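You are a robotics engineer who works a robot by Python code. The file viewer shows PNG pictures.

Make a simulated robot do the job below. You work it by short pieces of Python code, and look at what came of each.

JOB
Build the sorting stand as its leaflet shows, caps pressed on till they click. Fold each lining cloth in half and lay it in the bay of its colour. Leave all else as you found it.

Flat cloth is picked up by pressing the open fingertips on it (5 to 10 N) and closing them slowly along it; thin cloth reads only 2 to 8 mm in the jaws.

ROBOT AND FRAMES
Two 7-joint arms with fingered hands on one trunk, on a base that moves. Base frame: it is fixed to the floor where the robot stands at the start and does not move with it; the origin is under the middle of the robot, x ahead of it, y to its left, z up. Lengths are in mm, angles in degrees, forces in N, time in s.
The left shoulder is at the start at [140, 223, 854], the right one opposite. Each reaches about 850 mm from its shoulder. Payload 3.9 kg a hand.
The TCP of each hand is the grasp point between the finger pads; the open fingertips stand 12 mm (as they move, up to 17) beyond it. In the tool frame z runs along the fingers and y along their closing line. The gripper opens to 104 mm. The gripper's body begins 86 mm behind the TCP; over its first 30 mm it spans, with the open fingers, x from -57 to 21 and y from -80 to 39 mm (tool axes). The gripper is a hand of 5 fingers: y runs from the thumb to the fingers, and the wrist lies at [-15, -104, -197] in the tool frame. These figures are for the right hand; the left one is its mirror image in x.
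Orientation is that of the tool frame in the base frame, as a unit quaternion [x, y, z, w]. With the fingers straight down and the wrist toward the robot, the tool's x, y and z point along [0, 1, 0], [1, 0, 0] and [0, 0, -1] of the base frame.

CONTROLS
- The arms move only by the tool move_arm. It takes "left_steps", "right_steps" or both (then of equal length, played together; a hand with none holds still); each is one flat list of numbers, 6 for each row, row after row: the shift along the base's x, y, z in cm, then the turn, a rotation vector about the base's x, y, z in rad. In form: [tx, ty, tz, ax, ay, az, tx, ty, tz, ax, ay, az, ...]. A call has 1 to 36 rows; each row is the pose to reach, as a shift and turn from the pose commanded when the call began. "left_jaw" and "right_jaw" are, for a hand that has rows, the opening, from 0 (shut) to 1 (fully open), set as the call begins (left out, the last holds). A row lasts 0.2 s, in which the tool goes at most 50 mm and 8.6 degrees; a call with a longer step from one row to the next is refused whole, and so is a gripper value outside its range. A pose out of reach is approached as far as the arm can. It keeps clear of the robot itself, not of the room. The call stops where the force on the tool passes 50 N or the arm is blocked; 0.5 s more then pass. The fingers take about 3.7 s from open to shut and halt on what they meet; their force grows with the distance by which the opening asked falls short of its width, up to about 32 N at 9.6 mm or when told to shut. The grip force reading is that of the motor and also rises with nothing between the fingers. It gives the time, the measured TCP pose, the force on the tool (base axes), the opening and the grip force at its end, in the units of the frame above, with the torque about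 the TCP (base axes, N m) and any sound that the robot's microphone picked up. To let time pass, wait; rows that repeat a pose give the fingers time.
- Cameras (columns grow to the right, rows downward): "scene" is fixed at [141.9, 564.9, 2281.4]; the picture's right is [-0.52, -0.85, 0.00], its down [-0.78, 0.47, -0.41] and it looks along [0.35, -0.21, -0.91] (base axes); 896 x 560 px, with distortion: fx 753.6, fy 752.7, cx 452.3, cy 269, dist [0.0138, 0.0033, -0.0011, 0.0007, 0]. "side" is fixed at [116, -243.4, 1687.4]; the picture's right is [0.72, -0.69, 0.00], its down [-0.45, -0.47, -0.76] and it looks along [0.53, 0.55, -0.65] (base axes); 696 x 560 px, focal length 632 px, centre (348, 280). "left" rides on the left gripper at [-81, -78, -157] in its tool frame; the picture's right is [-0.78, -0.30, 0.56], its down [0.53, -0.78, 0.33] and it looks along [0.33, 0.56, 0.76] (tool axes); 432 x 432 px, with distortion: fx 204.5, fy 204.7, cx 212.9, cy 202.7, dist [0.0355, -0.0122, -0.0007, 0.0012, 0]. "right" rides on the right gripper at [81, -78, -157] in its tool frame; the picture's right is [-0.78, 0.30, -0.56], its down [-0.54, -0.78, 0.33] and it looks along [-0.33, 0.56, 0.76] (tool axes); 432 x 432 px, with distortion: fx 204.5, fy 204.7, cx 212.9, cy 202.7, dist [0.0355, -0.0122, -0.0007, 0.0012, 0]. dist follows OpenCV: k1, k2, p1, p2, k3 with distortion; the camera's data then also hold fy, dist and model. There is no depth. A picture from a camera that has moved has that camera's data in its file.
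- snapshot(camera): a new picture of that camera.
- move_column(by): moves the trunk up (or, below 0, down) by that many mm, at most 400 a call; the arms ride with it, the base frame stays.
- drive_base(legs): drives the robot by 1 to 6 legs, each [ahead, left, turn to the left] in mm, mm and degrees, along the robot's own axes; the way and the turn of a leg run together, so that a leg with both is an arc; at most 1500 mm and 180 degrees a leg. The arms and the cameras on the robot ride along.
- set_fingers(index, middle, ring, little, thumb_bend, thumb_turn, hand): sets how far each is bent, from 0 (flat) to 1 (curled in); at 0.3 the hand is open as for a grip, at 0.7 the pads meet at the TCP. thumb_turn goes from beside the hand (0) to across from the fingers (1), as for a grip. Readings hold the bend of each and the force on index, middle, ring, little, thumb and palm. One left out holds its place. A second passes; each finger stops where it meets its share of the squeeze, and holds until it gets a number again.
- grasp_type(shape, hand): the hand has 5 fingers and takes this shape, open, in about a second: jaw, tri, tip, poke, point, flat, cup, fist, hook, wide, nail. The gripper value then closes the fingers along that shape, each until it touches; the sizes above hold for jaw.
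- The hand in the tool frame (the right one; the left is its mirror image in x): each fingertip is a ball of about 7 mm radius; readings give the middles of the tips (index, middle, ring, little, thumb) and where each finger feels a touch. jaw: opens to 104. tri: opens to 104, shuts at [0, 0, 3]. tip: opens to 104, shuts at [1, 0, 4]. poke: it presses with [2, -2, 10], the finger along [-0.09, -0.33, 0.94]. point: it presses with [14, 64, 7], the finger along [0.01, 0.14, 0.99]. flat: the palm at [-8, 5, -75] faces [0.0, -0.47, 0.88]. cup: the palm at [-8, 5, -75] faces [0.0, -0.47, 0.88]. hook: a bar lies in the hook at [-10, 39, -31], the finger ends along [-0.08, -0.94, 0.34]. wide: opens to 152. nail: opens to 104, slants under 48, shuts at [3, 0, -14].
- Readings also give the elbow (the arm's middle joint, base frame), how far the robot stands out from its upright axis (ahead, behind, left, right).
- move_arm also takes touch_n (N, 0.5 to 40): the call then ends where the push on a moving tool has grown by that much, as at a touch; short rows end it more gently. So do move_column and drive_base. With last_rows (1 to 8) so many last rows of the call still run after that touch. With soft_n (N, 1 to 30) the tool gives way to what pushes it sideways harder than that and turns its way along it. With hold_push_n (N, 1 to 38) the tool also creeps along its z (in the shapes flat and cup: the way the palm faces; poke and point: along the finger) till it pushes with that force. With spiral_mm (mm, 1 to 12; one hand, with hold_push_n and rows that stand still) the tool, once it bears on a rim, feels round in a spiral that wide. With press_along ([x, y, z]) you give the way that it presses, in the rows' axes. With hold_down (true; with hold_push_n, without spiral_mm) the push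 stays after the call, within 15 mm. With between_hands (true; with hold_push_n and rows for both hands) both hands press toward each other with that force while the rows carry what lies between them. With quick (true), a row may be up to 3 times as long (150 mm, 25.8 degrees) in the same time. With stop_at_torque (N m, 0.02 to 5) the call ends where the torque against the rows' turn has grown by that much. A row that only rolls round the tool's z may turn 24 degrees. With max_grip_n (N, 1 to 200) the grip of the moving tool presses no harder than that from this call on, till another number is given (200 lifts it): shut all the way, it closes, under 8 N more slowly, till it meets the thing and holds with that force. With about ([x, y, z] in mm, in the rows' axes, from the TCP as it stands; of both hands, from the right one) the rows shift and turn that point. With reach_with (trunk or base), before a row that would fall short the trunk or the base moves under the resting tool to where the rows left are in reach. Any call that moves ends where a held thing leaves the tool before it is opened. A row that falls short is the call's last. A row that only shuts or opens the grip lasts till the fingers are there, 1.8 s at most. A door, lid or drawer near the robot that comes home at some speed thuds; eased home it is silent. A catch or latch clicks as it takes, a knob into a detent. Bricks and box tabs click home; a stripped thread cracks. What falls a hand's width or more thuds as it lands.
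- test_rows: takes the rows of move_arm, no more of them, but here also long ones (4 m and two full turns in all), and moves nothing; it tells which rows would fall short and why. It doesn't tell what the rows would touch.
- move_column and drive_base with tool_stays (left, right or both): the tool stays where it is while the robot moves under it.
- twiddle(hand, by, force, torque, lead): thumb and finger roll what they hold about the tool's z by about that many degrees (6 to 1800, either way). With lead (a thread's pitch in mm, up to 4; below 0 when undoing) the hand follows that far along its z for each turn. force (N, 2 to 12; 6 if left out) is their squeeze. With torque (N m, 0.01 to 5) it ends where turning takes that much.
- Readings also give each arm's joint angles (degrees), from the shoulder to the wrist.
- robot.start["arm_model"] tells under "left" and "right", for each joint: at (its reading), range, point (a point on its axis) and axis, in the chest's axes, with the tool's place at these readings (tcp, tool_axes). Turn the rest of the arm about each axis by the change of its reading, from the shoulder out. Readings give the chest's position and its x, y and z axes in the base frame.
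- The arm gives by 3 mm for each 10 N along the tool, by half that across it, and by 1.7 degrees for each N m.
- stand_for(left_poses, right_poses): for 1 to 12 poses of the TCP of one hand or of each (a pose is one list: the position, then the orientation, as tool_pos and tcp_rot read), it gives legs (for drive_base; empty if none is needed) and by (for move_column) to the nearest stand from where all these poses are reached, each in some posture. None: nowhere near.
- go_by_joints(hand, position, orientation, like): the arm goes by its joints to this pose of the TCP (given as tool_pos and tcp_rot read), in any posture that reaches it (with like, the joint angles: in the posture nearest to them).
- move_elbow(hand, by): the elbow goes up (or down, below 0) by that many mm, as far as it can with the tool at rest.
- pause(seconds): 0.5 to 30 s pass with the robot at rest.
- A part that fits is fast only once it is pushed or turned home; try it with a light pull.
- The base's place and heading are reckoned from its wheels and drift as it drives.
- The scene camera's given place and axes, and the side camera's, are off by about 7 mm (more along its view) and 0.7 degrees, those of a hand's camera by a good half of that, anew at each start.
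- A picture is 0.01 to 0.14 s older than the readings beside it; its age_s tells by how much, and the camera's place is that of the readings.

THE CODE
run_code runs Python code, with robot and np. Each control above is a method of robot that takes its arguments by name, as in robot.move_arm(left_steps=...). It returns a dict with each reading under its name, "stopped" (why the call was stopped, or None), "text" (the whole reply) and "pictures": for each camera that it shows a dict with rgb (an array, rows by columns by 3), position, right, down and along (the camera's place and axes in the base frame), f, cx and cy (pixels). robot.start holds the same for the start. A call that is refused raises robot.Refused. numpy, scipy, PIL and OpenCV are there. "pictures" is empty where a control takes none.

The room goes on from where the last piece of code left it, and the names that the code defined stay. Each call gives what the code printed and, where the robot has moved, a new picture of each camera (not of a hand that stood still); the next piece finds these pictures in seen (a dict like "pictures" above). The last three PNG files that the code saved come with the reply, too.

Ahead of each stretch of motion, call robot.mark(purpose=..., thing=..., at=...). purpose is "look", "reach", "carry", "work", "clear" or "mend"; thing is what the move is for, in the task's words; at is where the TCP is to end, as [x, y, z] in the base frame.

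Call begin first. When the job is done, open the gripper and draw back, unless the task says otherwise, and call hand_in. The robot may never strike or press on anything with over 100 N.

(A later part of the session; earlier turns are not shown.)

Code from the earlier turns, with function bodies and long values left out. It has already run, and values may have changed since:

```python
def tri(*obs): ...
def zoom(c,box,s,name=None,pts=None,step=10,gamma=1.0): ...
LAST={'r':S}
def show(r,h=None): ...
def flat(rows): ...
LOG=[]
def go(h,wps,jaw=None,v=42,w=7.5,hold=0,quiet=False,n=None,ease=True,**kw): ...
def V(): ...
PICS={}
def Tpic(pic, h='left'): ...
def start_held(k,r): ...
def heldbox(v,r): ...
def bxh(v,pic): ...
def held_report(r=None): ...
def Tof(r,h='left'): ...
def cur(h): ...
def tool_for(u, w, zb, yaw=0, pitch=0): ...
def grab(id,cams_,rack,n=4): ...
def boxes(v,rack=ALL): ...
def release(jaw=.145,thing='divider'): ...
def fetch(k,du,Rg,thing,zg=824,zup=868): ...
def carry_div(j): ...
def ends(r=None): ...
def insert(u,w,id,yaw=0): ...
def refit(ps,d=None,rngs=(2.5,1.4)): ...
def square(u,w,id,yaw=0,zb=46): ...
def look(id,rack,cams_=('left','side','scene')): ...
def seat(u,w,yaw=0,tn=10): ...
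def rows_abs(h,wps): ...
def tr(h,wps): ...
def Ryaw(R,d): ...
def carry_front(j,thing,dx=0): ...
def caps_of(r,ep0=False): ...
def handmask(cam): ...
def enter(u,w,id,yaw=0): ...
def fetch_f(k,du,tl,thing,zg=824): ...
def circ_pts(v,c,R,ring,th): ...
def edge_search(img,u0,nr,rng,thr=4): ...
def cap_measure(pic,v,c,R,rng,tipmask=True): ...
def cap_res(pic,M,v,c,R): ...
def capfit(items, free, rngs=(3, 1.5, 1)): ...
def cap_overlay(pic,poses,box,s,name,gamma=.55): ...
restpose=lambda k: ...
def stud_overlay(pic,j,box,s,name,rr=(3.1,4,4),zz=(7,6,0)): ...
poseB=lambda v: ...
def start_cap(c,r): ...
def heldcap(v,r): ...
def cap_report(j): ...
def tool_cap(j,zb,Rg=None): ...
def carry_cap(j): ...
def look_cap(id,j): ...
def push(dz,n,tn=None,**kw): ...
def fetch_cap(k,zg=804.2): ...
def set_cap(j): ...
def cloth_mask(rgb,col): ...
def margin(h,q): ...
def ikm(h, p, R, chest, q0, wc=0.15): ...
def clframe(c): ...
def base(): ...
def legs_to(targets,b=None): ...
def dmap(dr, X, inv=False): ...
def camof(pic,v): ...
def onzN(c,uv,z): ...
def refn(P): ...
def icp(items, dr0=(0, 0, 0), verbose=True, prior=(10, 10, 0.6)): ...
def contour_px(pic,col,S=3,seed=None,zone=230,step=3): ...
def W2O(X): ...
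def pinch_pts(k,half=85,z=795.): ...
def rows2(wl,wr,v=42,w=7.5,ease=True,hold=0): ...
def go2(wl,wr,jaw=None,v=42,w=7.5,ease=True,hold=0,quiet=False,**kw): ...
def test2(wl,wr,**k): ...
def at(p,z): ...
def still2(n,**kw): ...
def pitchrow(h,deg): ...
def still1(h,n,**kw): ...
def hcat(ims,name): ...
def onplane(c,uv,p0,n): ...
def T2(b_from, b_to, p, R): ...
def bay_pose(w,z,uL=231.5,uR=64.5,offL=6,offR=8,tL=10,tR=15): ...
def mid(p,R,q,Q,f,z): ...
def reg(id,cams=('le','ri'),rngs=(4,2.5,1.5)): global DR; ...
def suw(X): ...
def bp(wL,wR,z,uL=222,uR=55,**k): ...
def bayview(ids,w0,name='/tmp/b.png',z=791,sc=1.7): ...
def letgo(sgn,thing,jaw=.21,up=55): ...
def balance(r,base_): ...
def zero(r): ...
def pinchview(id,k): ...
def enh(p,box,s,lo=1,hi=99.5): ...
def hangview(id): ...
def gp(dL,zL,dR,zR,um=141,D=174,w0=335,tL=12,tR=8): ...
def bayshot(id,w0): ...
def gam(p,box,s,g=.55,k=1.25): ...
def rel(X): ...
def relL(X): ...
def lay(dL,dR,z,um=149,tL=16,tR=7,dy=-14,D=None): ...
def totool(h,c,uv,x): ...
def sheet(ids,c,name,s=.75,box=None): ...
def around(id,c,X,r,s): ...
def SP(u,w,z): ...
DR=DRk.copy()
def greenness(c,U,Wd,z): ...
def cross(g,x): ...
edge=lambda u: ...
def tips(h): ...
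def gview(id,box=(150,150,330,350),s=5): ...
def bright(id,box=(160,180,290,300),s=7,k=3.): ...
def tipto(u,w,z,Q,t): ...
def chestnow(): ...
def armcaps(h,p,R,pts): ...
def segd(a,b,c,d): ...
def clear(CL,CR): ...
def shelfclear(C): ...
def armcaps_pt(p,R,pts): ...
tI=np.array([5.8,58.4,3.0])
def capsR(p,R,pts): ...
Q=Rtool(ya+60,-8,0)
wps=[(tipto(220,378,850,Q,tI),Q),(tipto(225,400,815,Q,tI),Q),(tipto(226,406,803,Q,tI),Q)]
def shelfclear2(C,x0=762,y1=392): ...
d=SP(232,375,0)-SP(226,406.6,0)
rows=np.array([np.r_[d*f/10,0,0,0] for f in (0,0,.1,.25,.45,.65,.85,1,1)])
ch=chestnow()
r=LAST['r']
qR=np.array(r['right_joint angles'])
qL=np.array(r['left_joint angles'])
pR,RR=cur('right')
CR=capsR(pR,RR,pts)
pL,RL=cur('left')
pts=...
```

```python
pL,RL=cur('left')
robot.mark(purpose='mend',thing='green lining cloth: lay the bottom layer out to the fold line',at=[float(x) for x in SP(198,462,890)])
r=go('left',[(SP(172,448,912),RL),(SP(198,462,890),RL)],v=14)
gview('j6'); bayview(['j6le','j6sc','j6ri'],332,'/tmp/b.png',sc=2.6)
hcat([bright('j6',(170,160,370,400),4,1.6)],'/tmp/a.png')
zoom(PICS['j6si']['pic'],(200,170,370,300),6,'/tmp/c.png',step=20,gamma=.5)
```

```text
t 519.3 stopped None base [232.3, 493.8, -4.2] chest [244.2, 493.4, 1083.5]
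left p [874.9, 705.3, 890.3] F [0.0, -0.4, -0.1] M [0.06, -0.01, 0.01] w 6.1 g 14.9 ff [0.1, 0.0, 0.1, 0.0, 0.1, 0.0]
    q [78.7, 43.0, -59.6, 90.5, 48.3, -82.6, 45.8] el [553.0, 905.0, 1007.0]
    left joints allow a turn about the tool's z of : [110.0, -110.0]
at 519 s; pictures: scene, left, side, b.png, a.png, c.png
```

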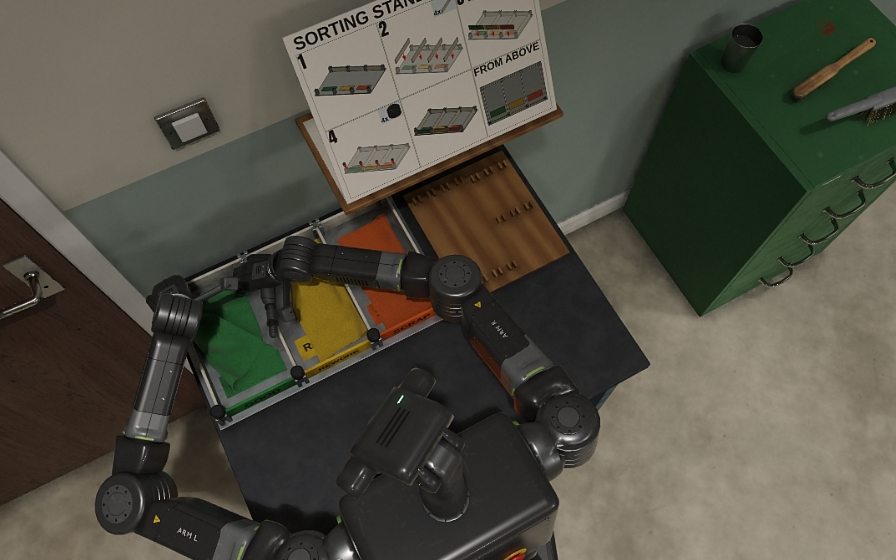

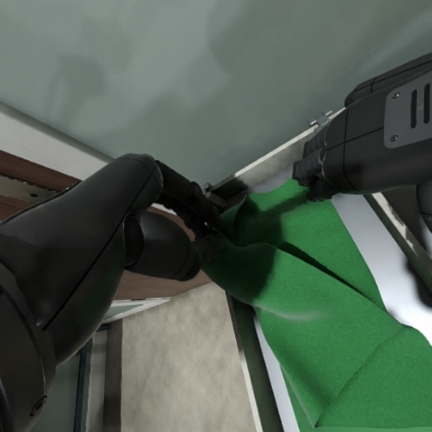

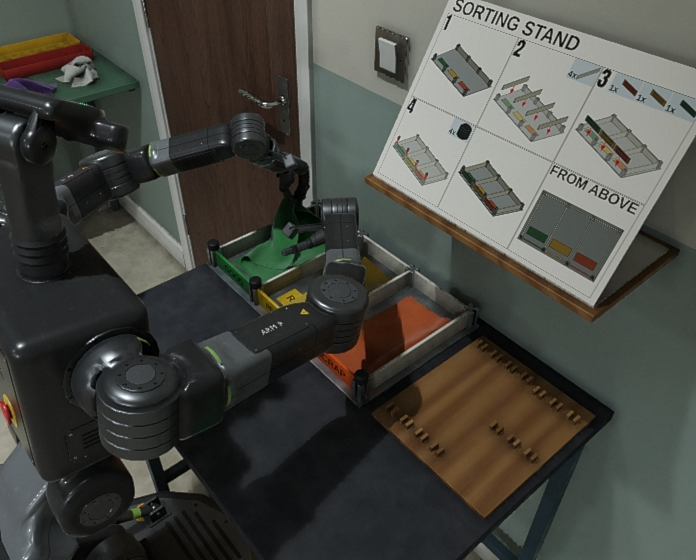

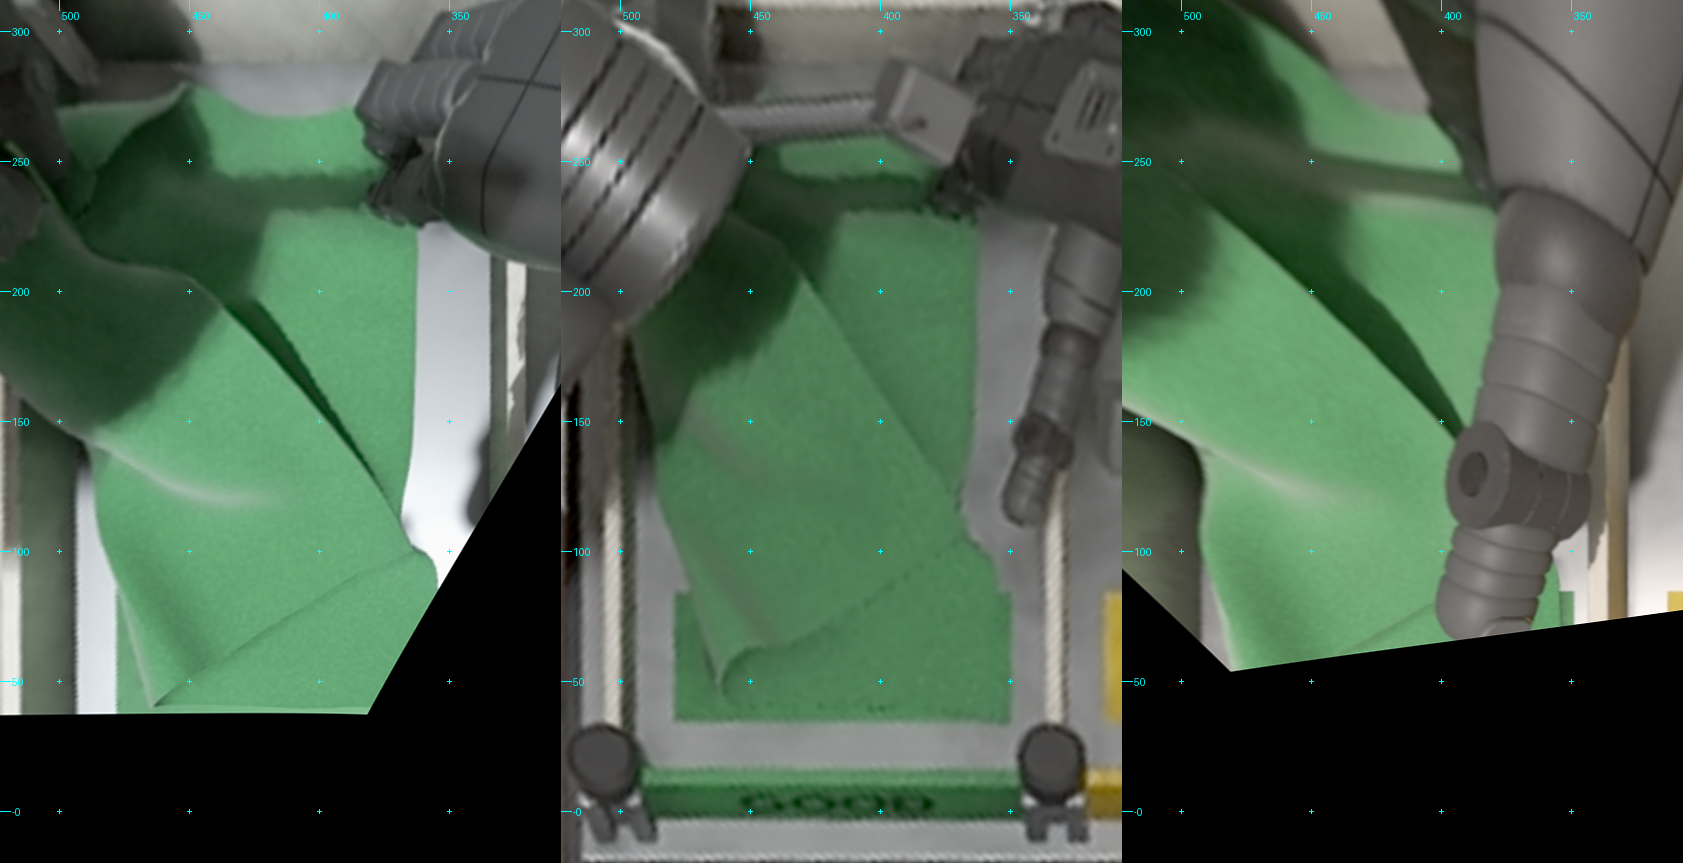

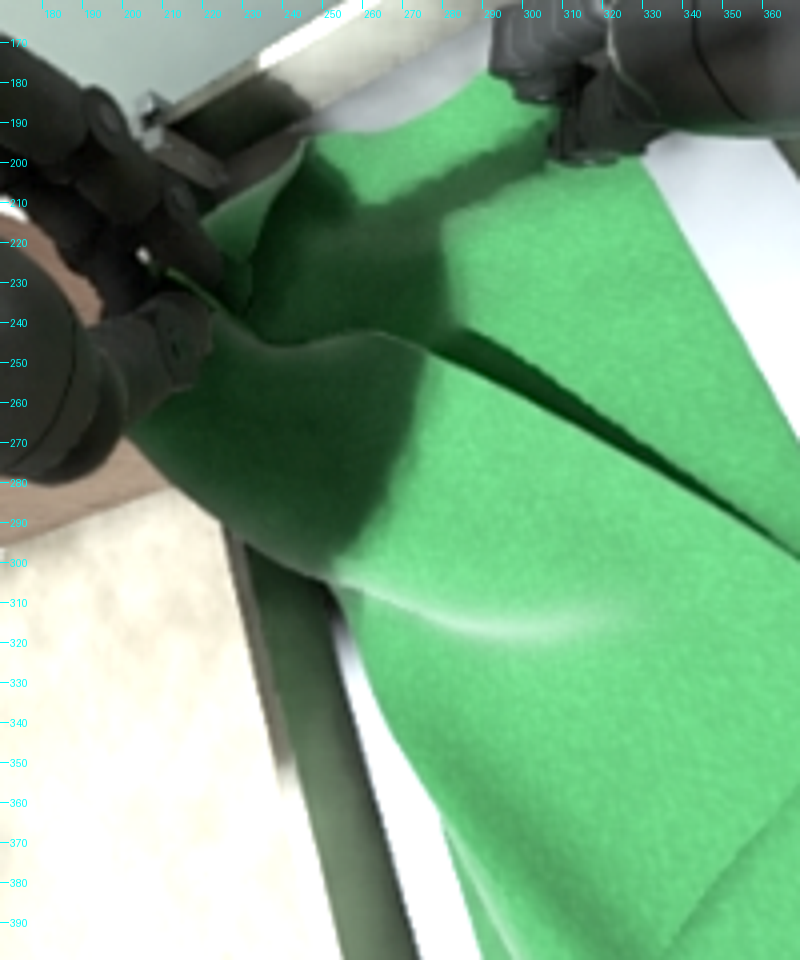

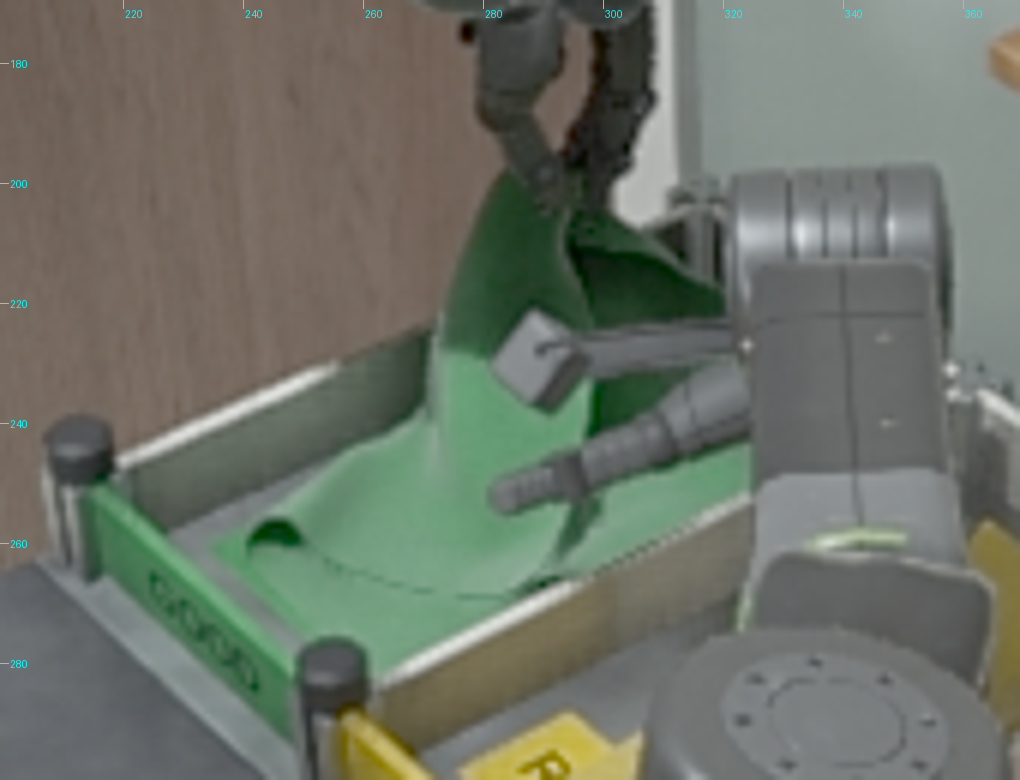

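```python
def brt(key,box,s,k,g=.7,pts=None):
    pl=PICS[key]['pic']; b=dict(pl); b['rgb']=np.clip(np.asarray(pl['rgb']).astype(float)*k,0,255).astype(np.uint8)
    return zoom(b,box,s,None,pts=pts,step=10,gamma=g)
hcat([brt('j6le',(195,170,305,270),8,4),brt('j6ri',(160,0,290,170),6,3)],'/tmp/a.png')
hcat([brt('j6si',(265,185,335,255),12,3),brt('j6sc',(170,280,260,370),10,2)],'/tmp/b.png')
v=V()
for k in ('j6le','j6ri','j6si','j6sc'): print(k,suw(camof(PICS[k],v)['position']).round())
```

```text
j6le [ 132.  372. 1040.]
j6ri [ 86. 304. 945.]
j6si [-500. -543. 1694.]
j6sc [-519.  268. 2280.]
at 519 s; pictures: a.png, b.png
```

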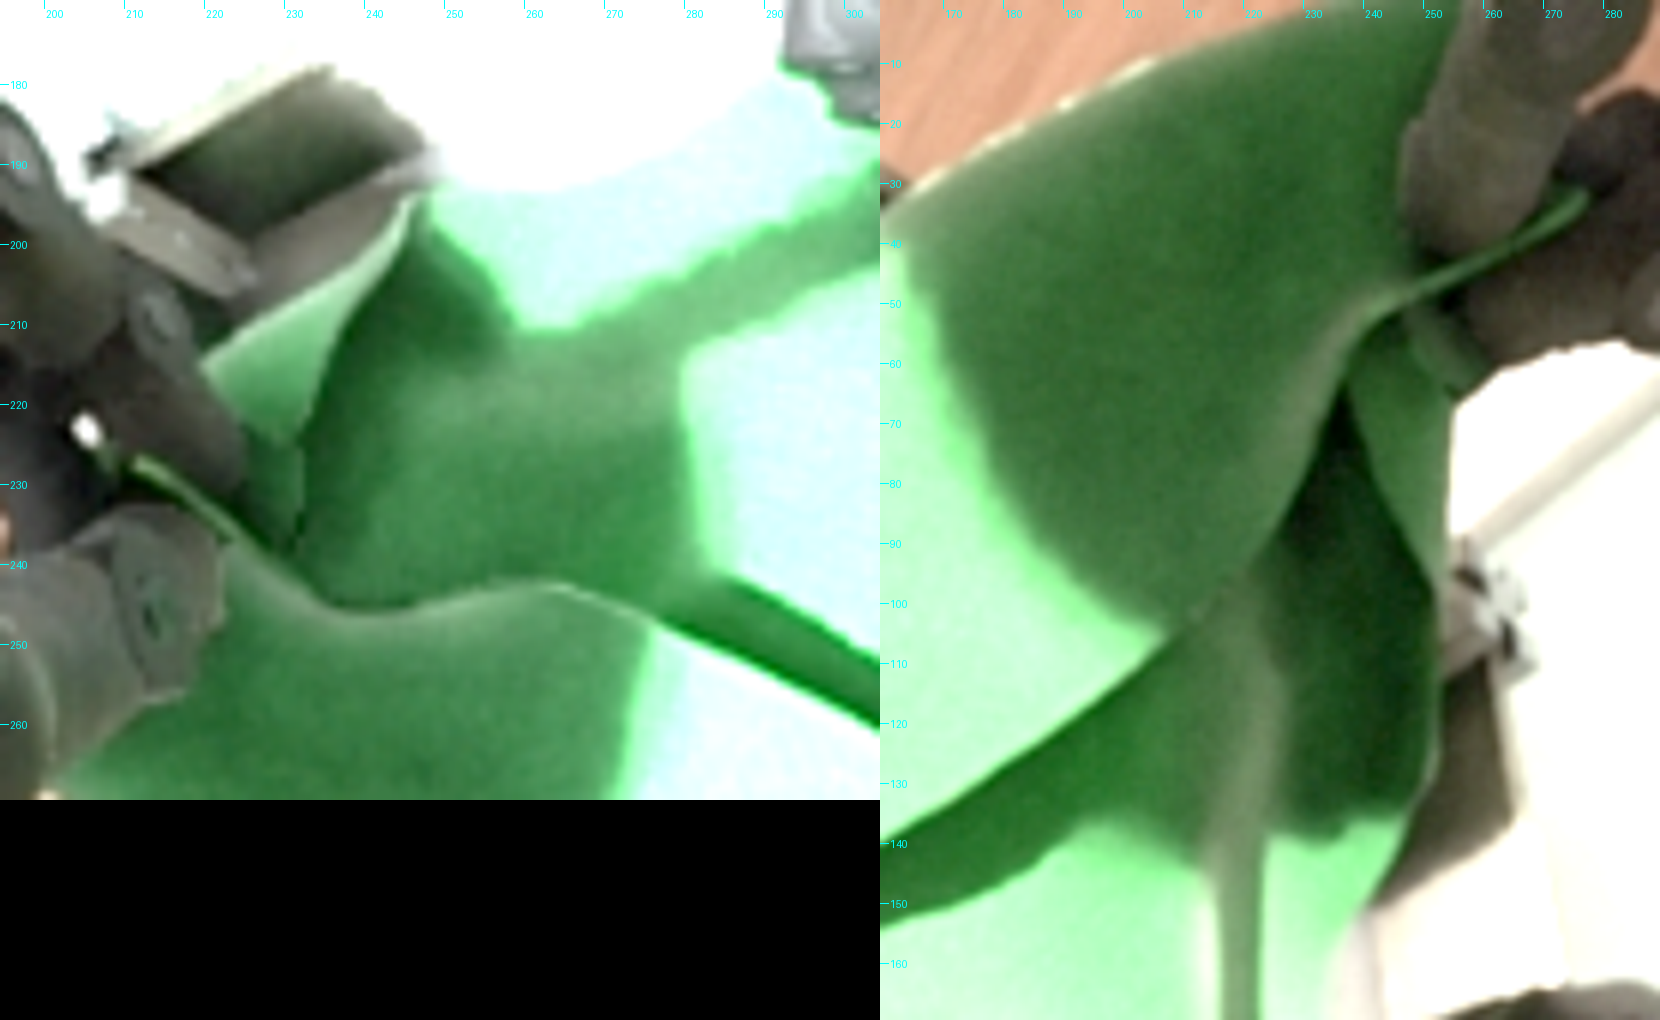

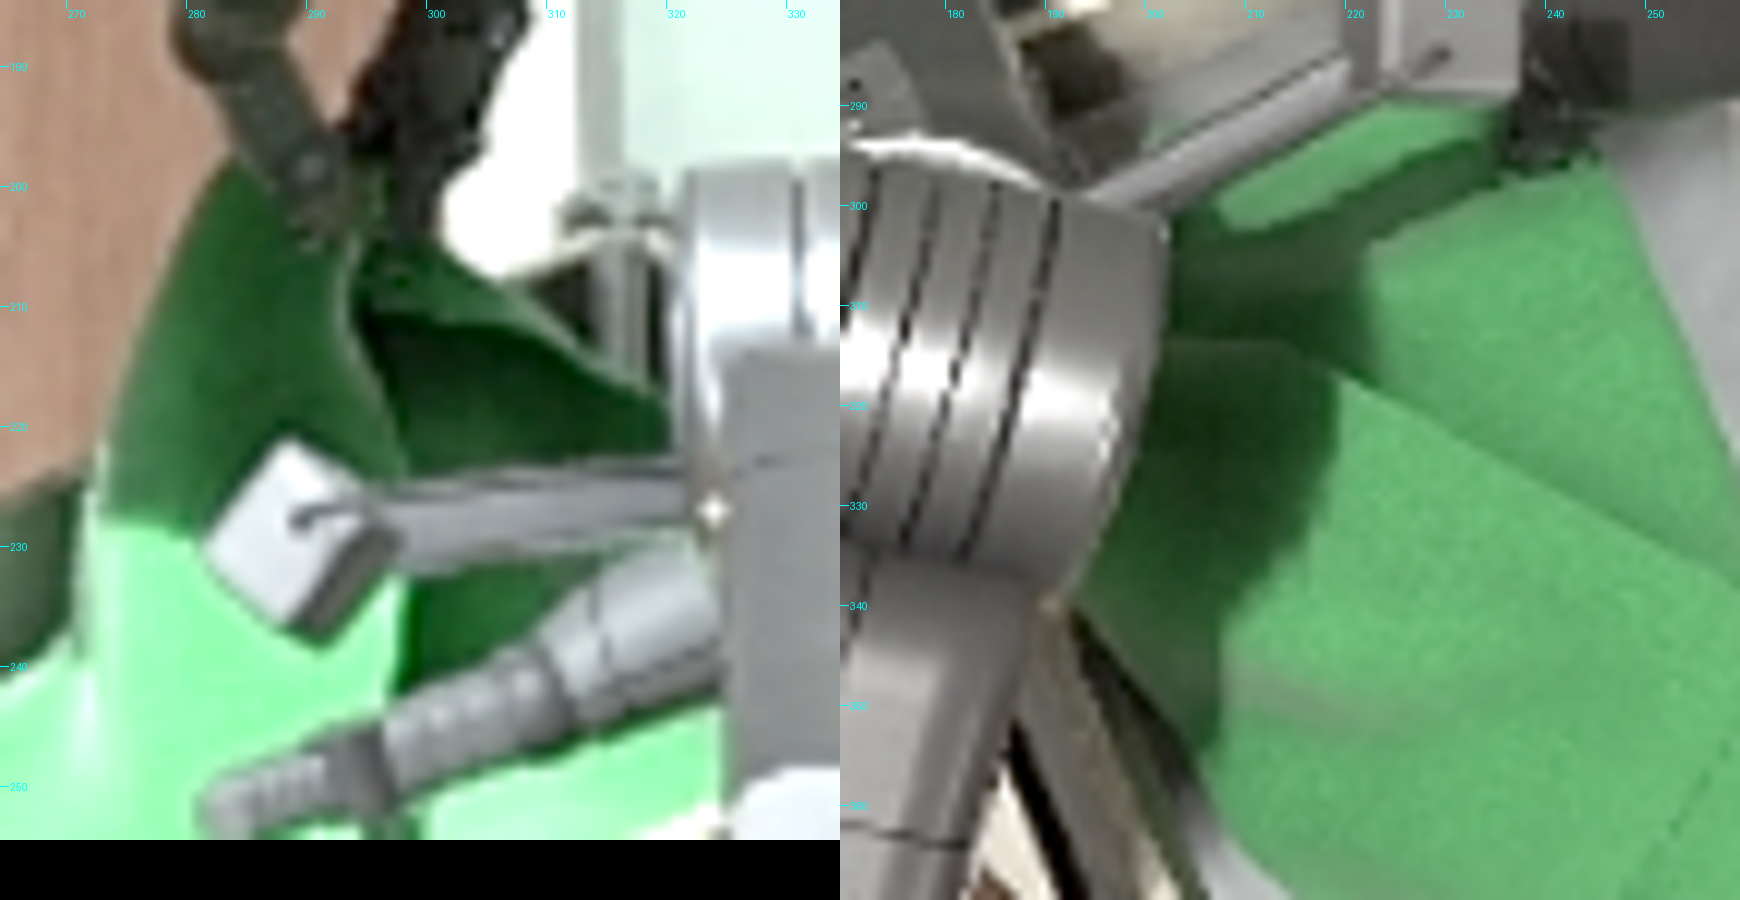

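```python
def curve3(k1,P1,k2,P2):
    v=V(); c1=camof(PICS[k1],v); c2=camof(PICS[k2],v); P2=np.array(P2,float)
    D=np.vstack([np.linspace(P2[i],P2[i+1],12) for i in range(len(P2)-1)]); out=[]
    for p in P1:
        best=min(((np.abs(np.array(tri((c1,np.array(p,float)),(c2,q))[1])).sum(),i) for i,q in enumerate(D)))
        X,e=tri((c1,np.array(p,float)),(c2,D[best[1]])); out.append(suw(X)); print(p,D[best[1]].round(),suw(X).round(),round(best[0],1))
    return np.array(out)
E=curve3('j6le',[(275,190.5),(265,193.5),(255,193),(248,192.5),(245,200),(240,206),(235,215),(232.5,224),(232,235)],'j6ri',[(234,170),(237,160),(241,150),(247,137),(251.5,125),(252.5,112),(252,100),(247,89),(241,76),(237,64)])
print(np.linalg.norm(np.diff(E,axis=0),axis=1).cumsum())
```

```text
(275, 190.5) [235. 165.] [259. 411. 800.] 0.0
(265, 193.5) [240. 152.] [254. 421. 814.] 0.0
(255, 193) [244. 144.] [261. 432. 816.] 0.0
(248, 192.5) [246. 139.] [266. 440. 816.] 0.0
(245, 200) [252. 121.] [244. 438. 842.] 0.3
(240, 206) [252. 109.] [235. 443. 851.] 0.0
(235, 215) [250.  95.] [225. 449. 857.] 0.3
(232.5, 224) [245.  84.] [215. 454. 859.] 0.5
(232, 235) [239.  71.] [202. 455. 865.] 0.0
[ 17.42  30.14  40.13  75.01  88.35 101.46 112.13 126.36]
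at 519 s; pictures: none, as the robot has not moved
```

```python
robot.mark(purpose='mend',thing='green lining cloth: lay the bottom layer out to the fold line',at=[float(x) for x in SP(202,492,868)])
r=go('left',[(SP(199,480,882),RL),(SP(202,492,868),RL)],v=10)
gview('j7'); bayview(['j7le','j7sc','j7ri'],332,'/tmp/b.png',sc=2.6)
hcat([brt('j7le',(195,160,345,310),6,3),brt('j7ri',(140,0,290,190),5,2.5)],'/tmp/a.png')
zoom(PICS['j7si']['pic'],(200,170,370,300),6,'/tmp/c.png',step=20,gamma=.5)
```

```text
t 521.1 stopped None base [232.3, 493.8, -4.2] chest [244.2, 493.6, 1083.5]
left p [882.0, 734.6, 868.1] F [-0.1, -0.5, -0.1] M [0.07, -0.01, 0.01] w 6.1 g 15.5 ff [0.0, 0.0, 0.0, 0.0, 0.0, 0.1]
    q [76.0, 45.6, -59.0, 88.4, 48.4, -77.9, 42.6] el [541.0, 917.0, 1000.0]
    left joints allow a turn about the tool's z of : [100.0, -110.0]
at 521 s; pictures: scene, left, side, b.png, a.png, c.png
```

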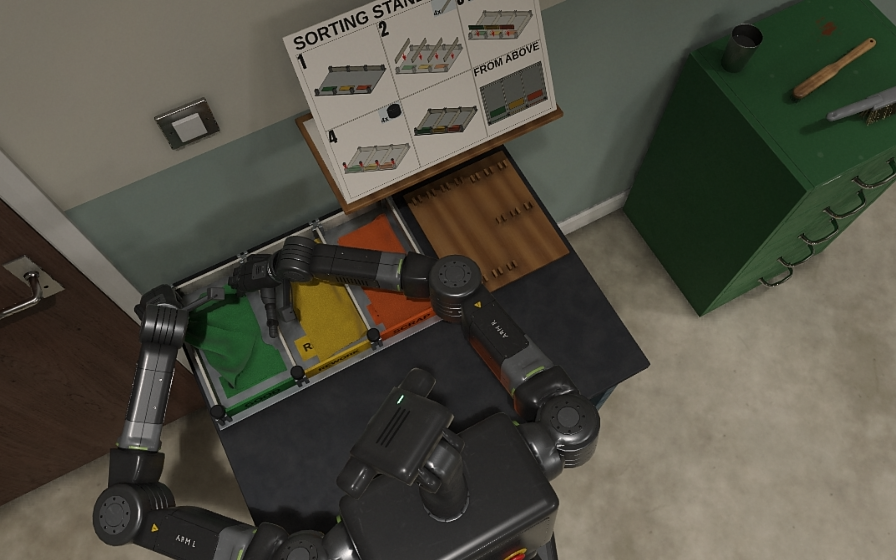

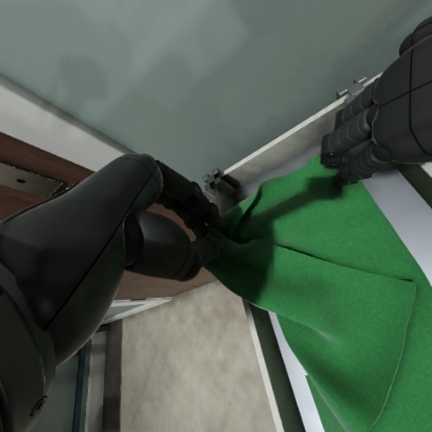

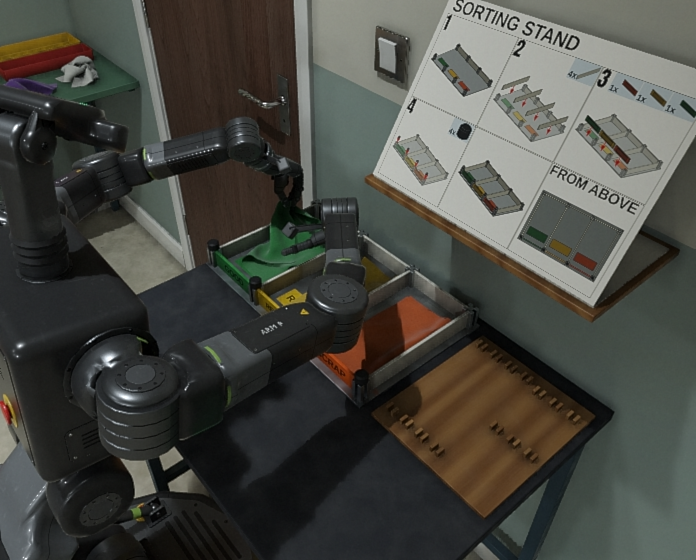

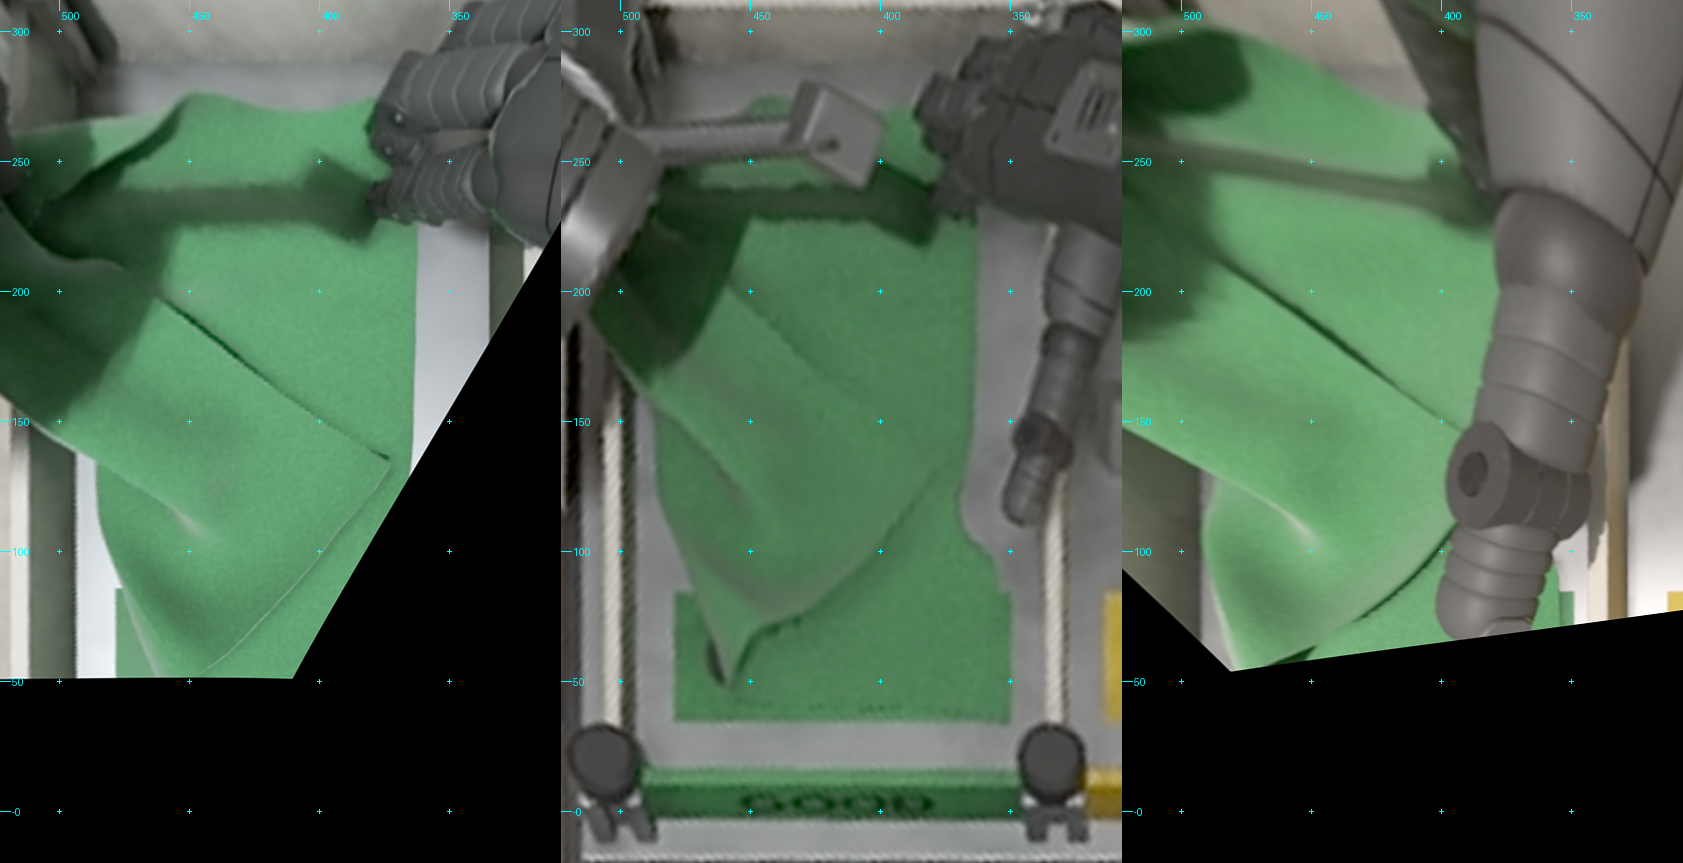

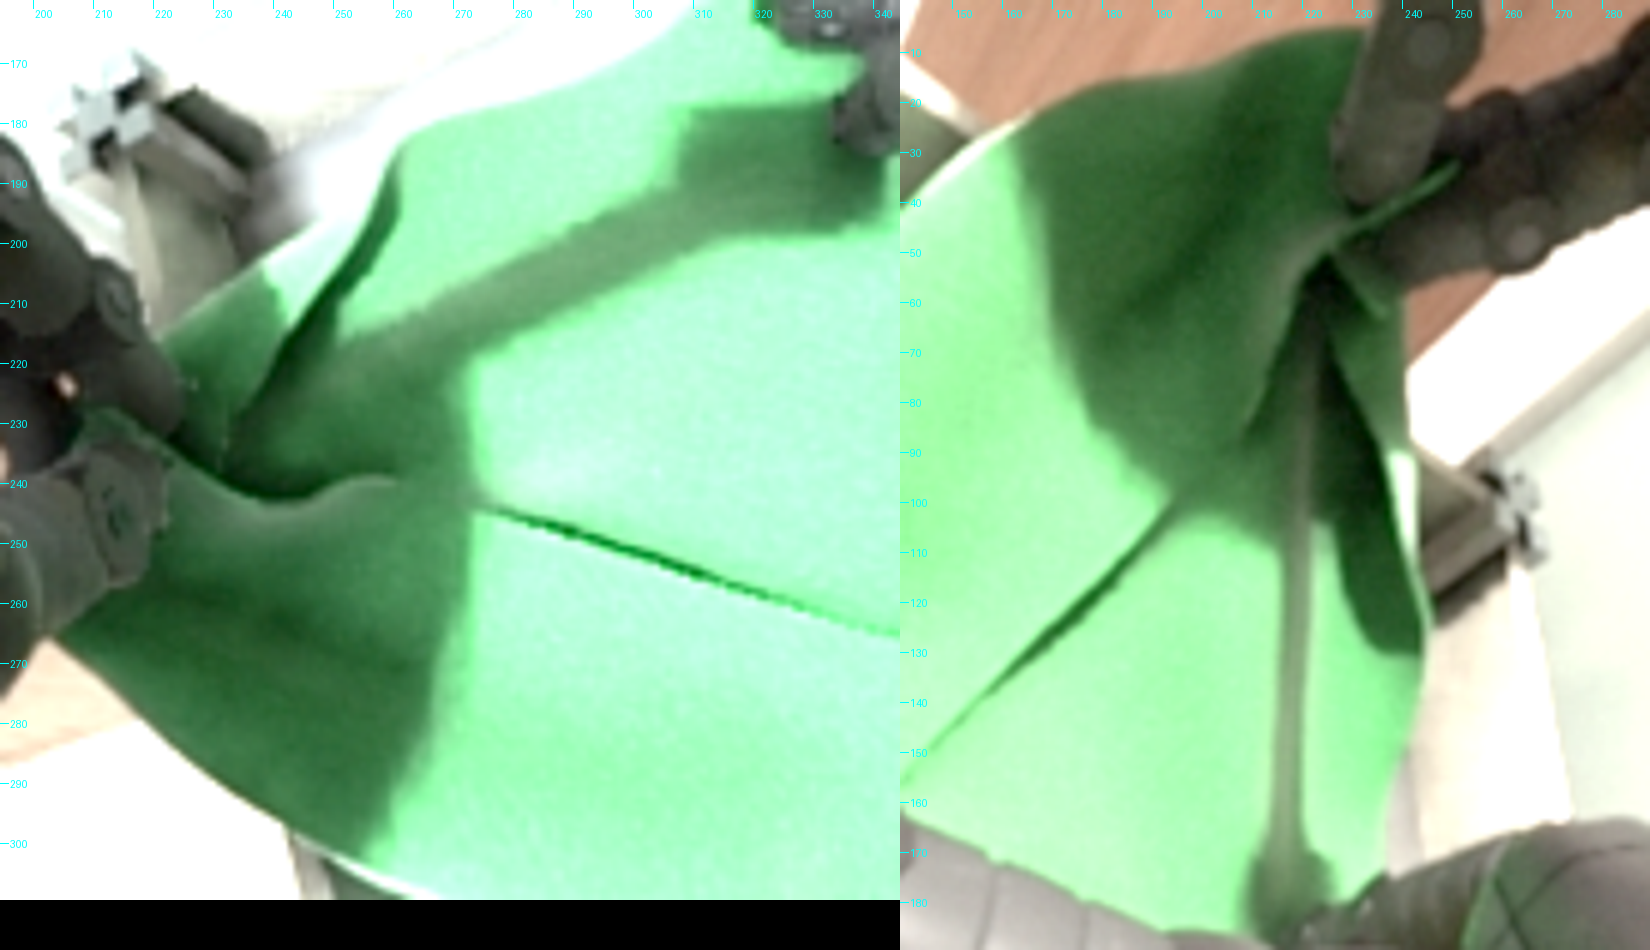

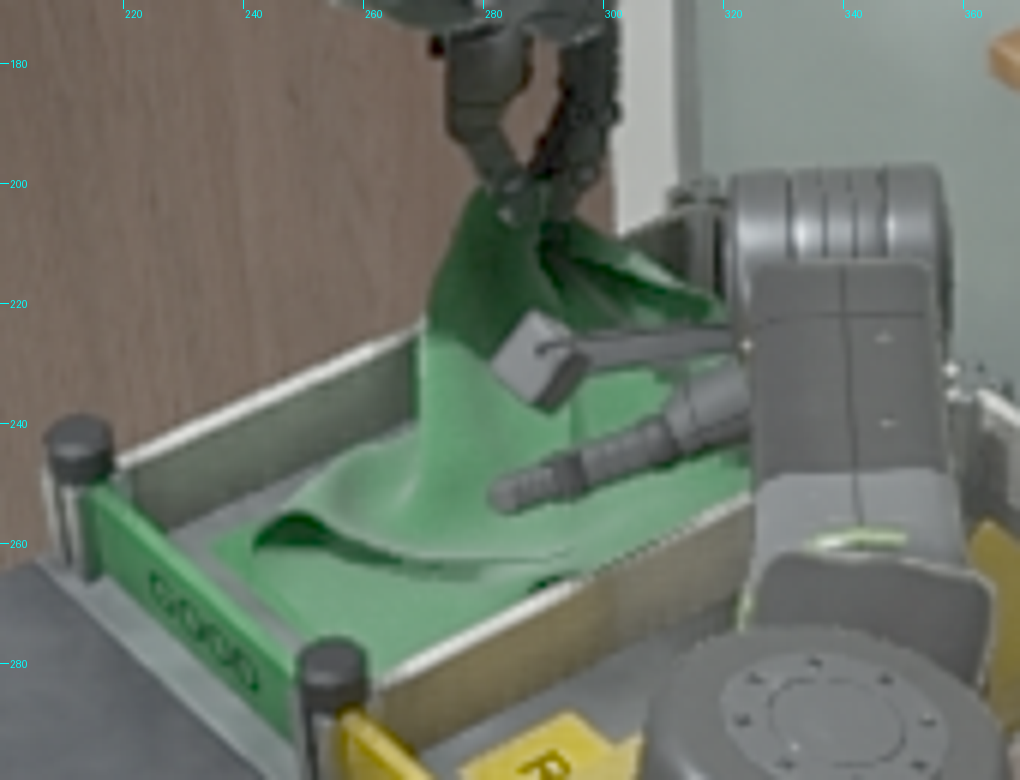

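```python
v=V()
for k in ['h0','h1','h2','h3','h4','h5','h6','h7','h8','h9','i0','i1']:
    print(k, suw(camof(PICS[k+'le'],v)['position']).round(), PICS[k+'le'].get('t'))
bayview(['h0le','h1le','h2le','h3le'],332,'/tmp/a.png',sc=2.2)
bayview(['h4le','h5le','h6le','h7le'],332,'/tmp/b.png',sc=2.2)
bayview(['h8le','h9le','i0le','i1le'],332,'/tmp/c.png',sc=2.2)
```

```text
h0 [ 124.  284. 1000.] None
h1 [125. 300. 953.] None
h2 [135. 305. 954.] None
h3 [  67.  358. 1025.] None
h4 [ 133.  485. 1032.] None
h5 [ 133.  485. 1032.] None
h6 [159. 460. 945.] None
h7 [147. 283. 983.] None
h8 [158. 281. 948.] None
h9 [149. 280. 947.] None
i0 [149. 281. 947.] None
i1 [ 149.  303. 1002.] None
at 521 s; pictures: a.png, b.png, c.png
```

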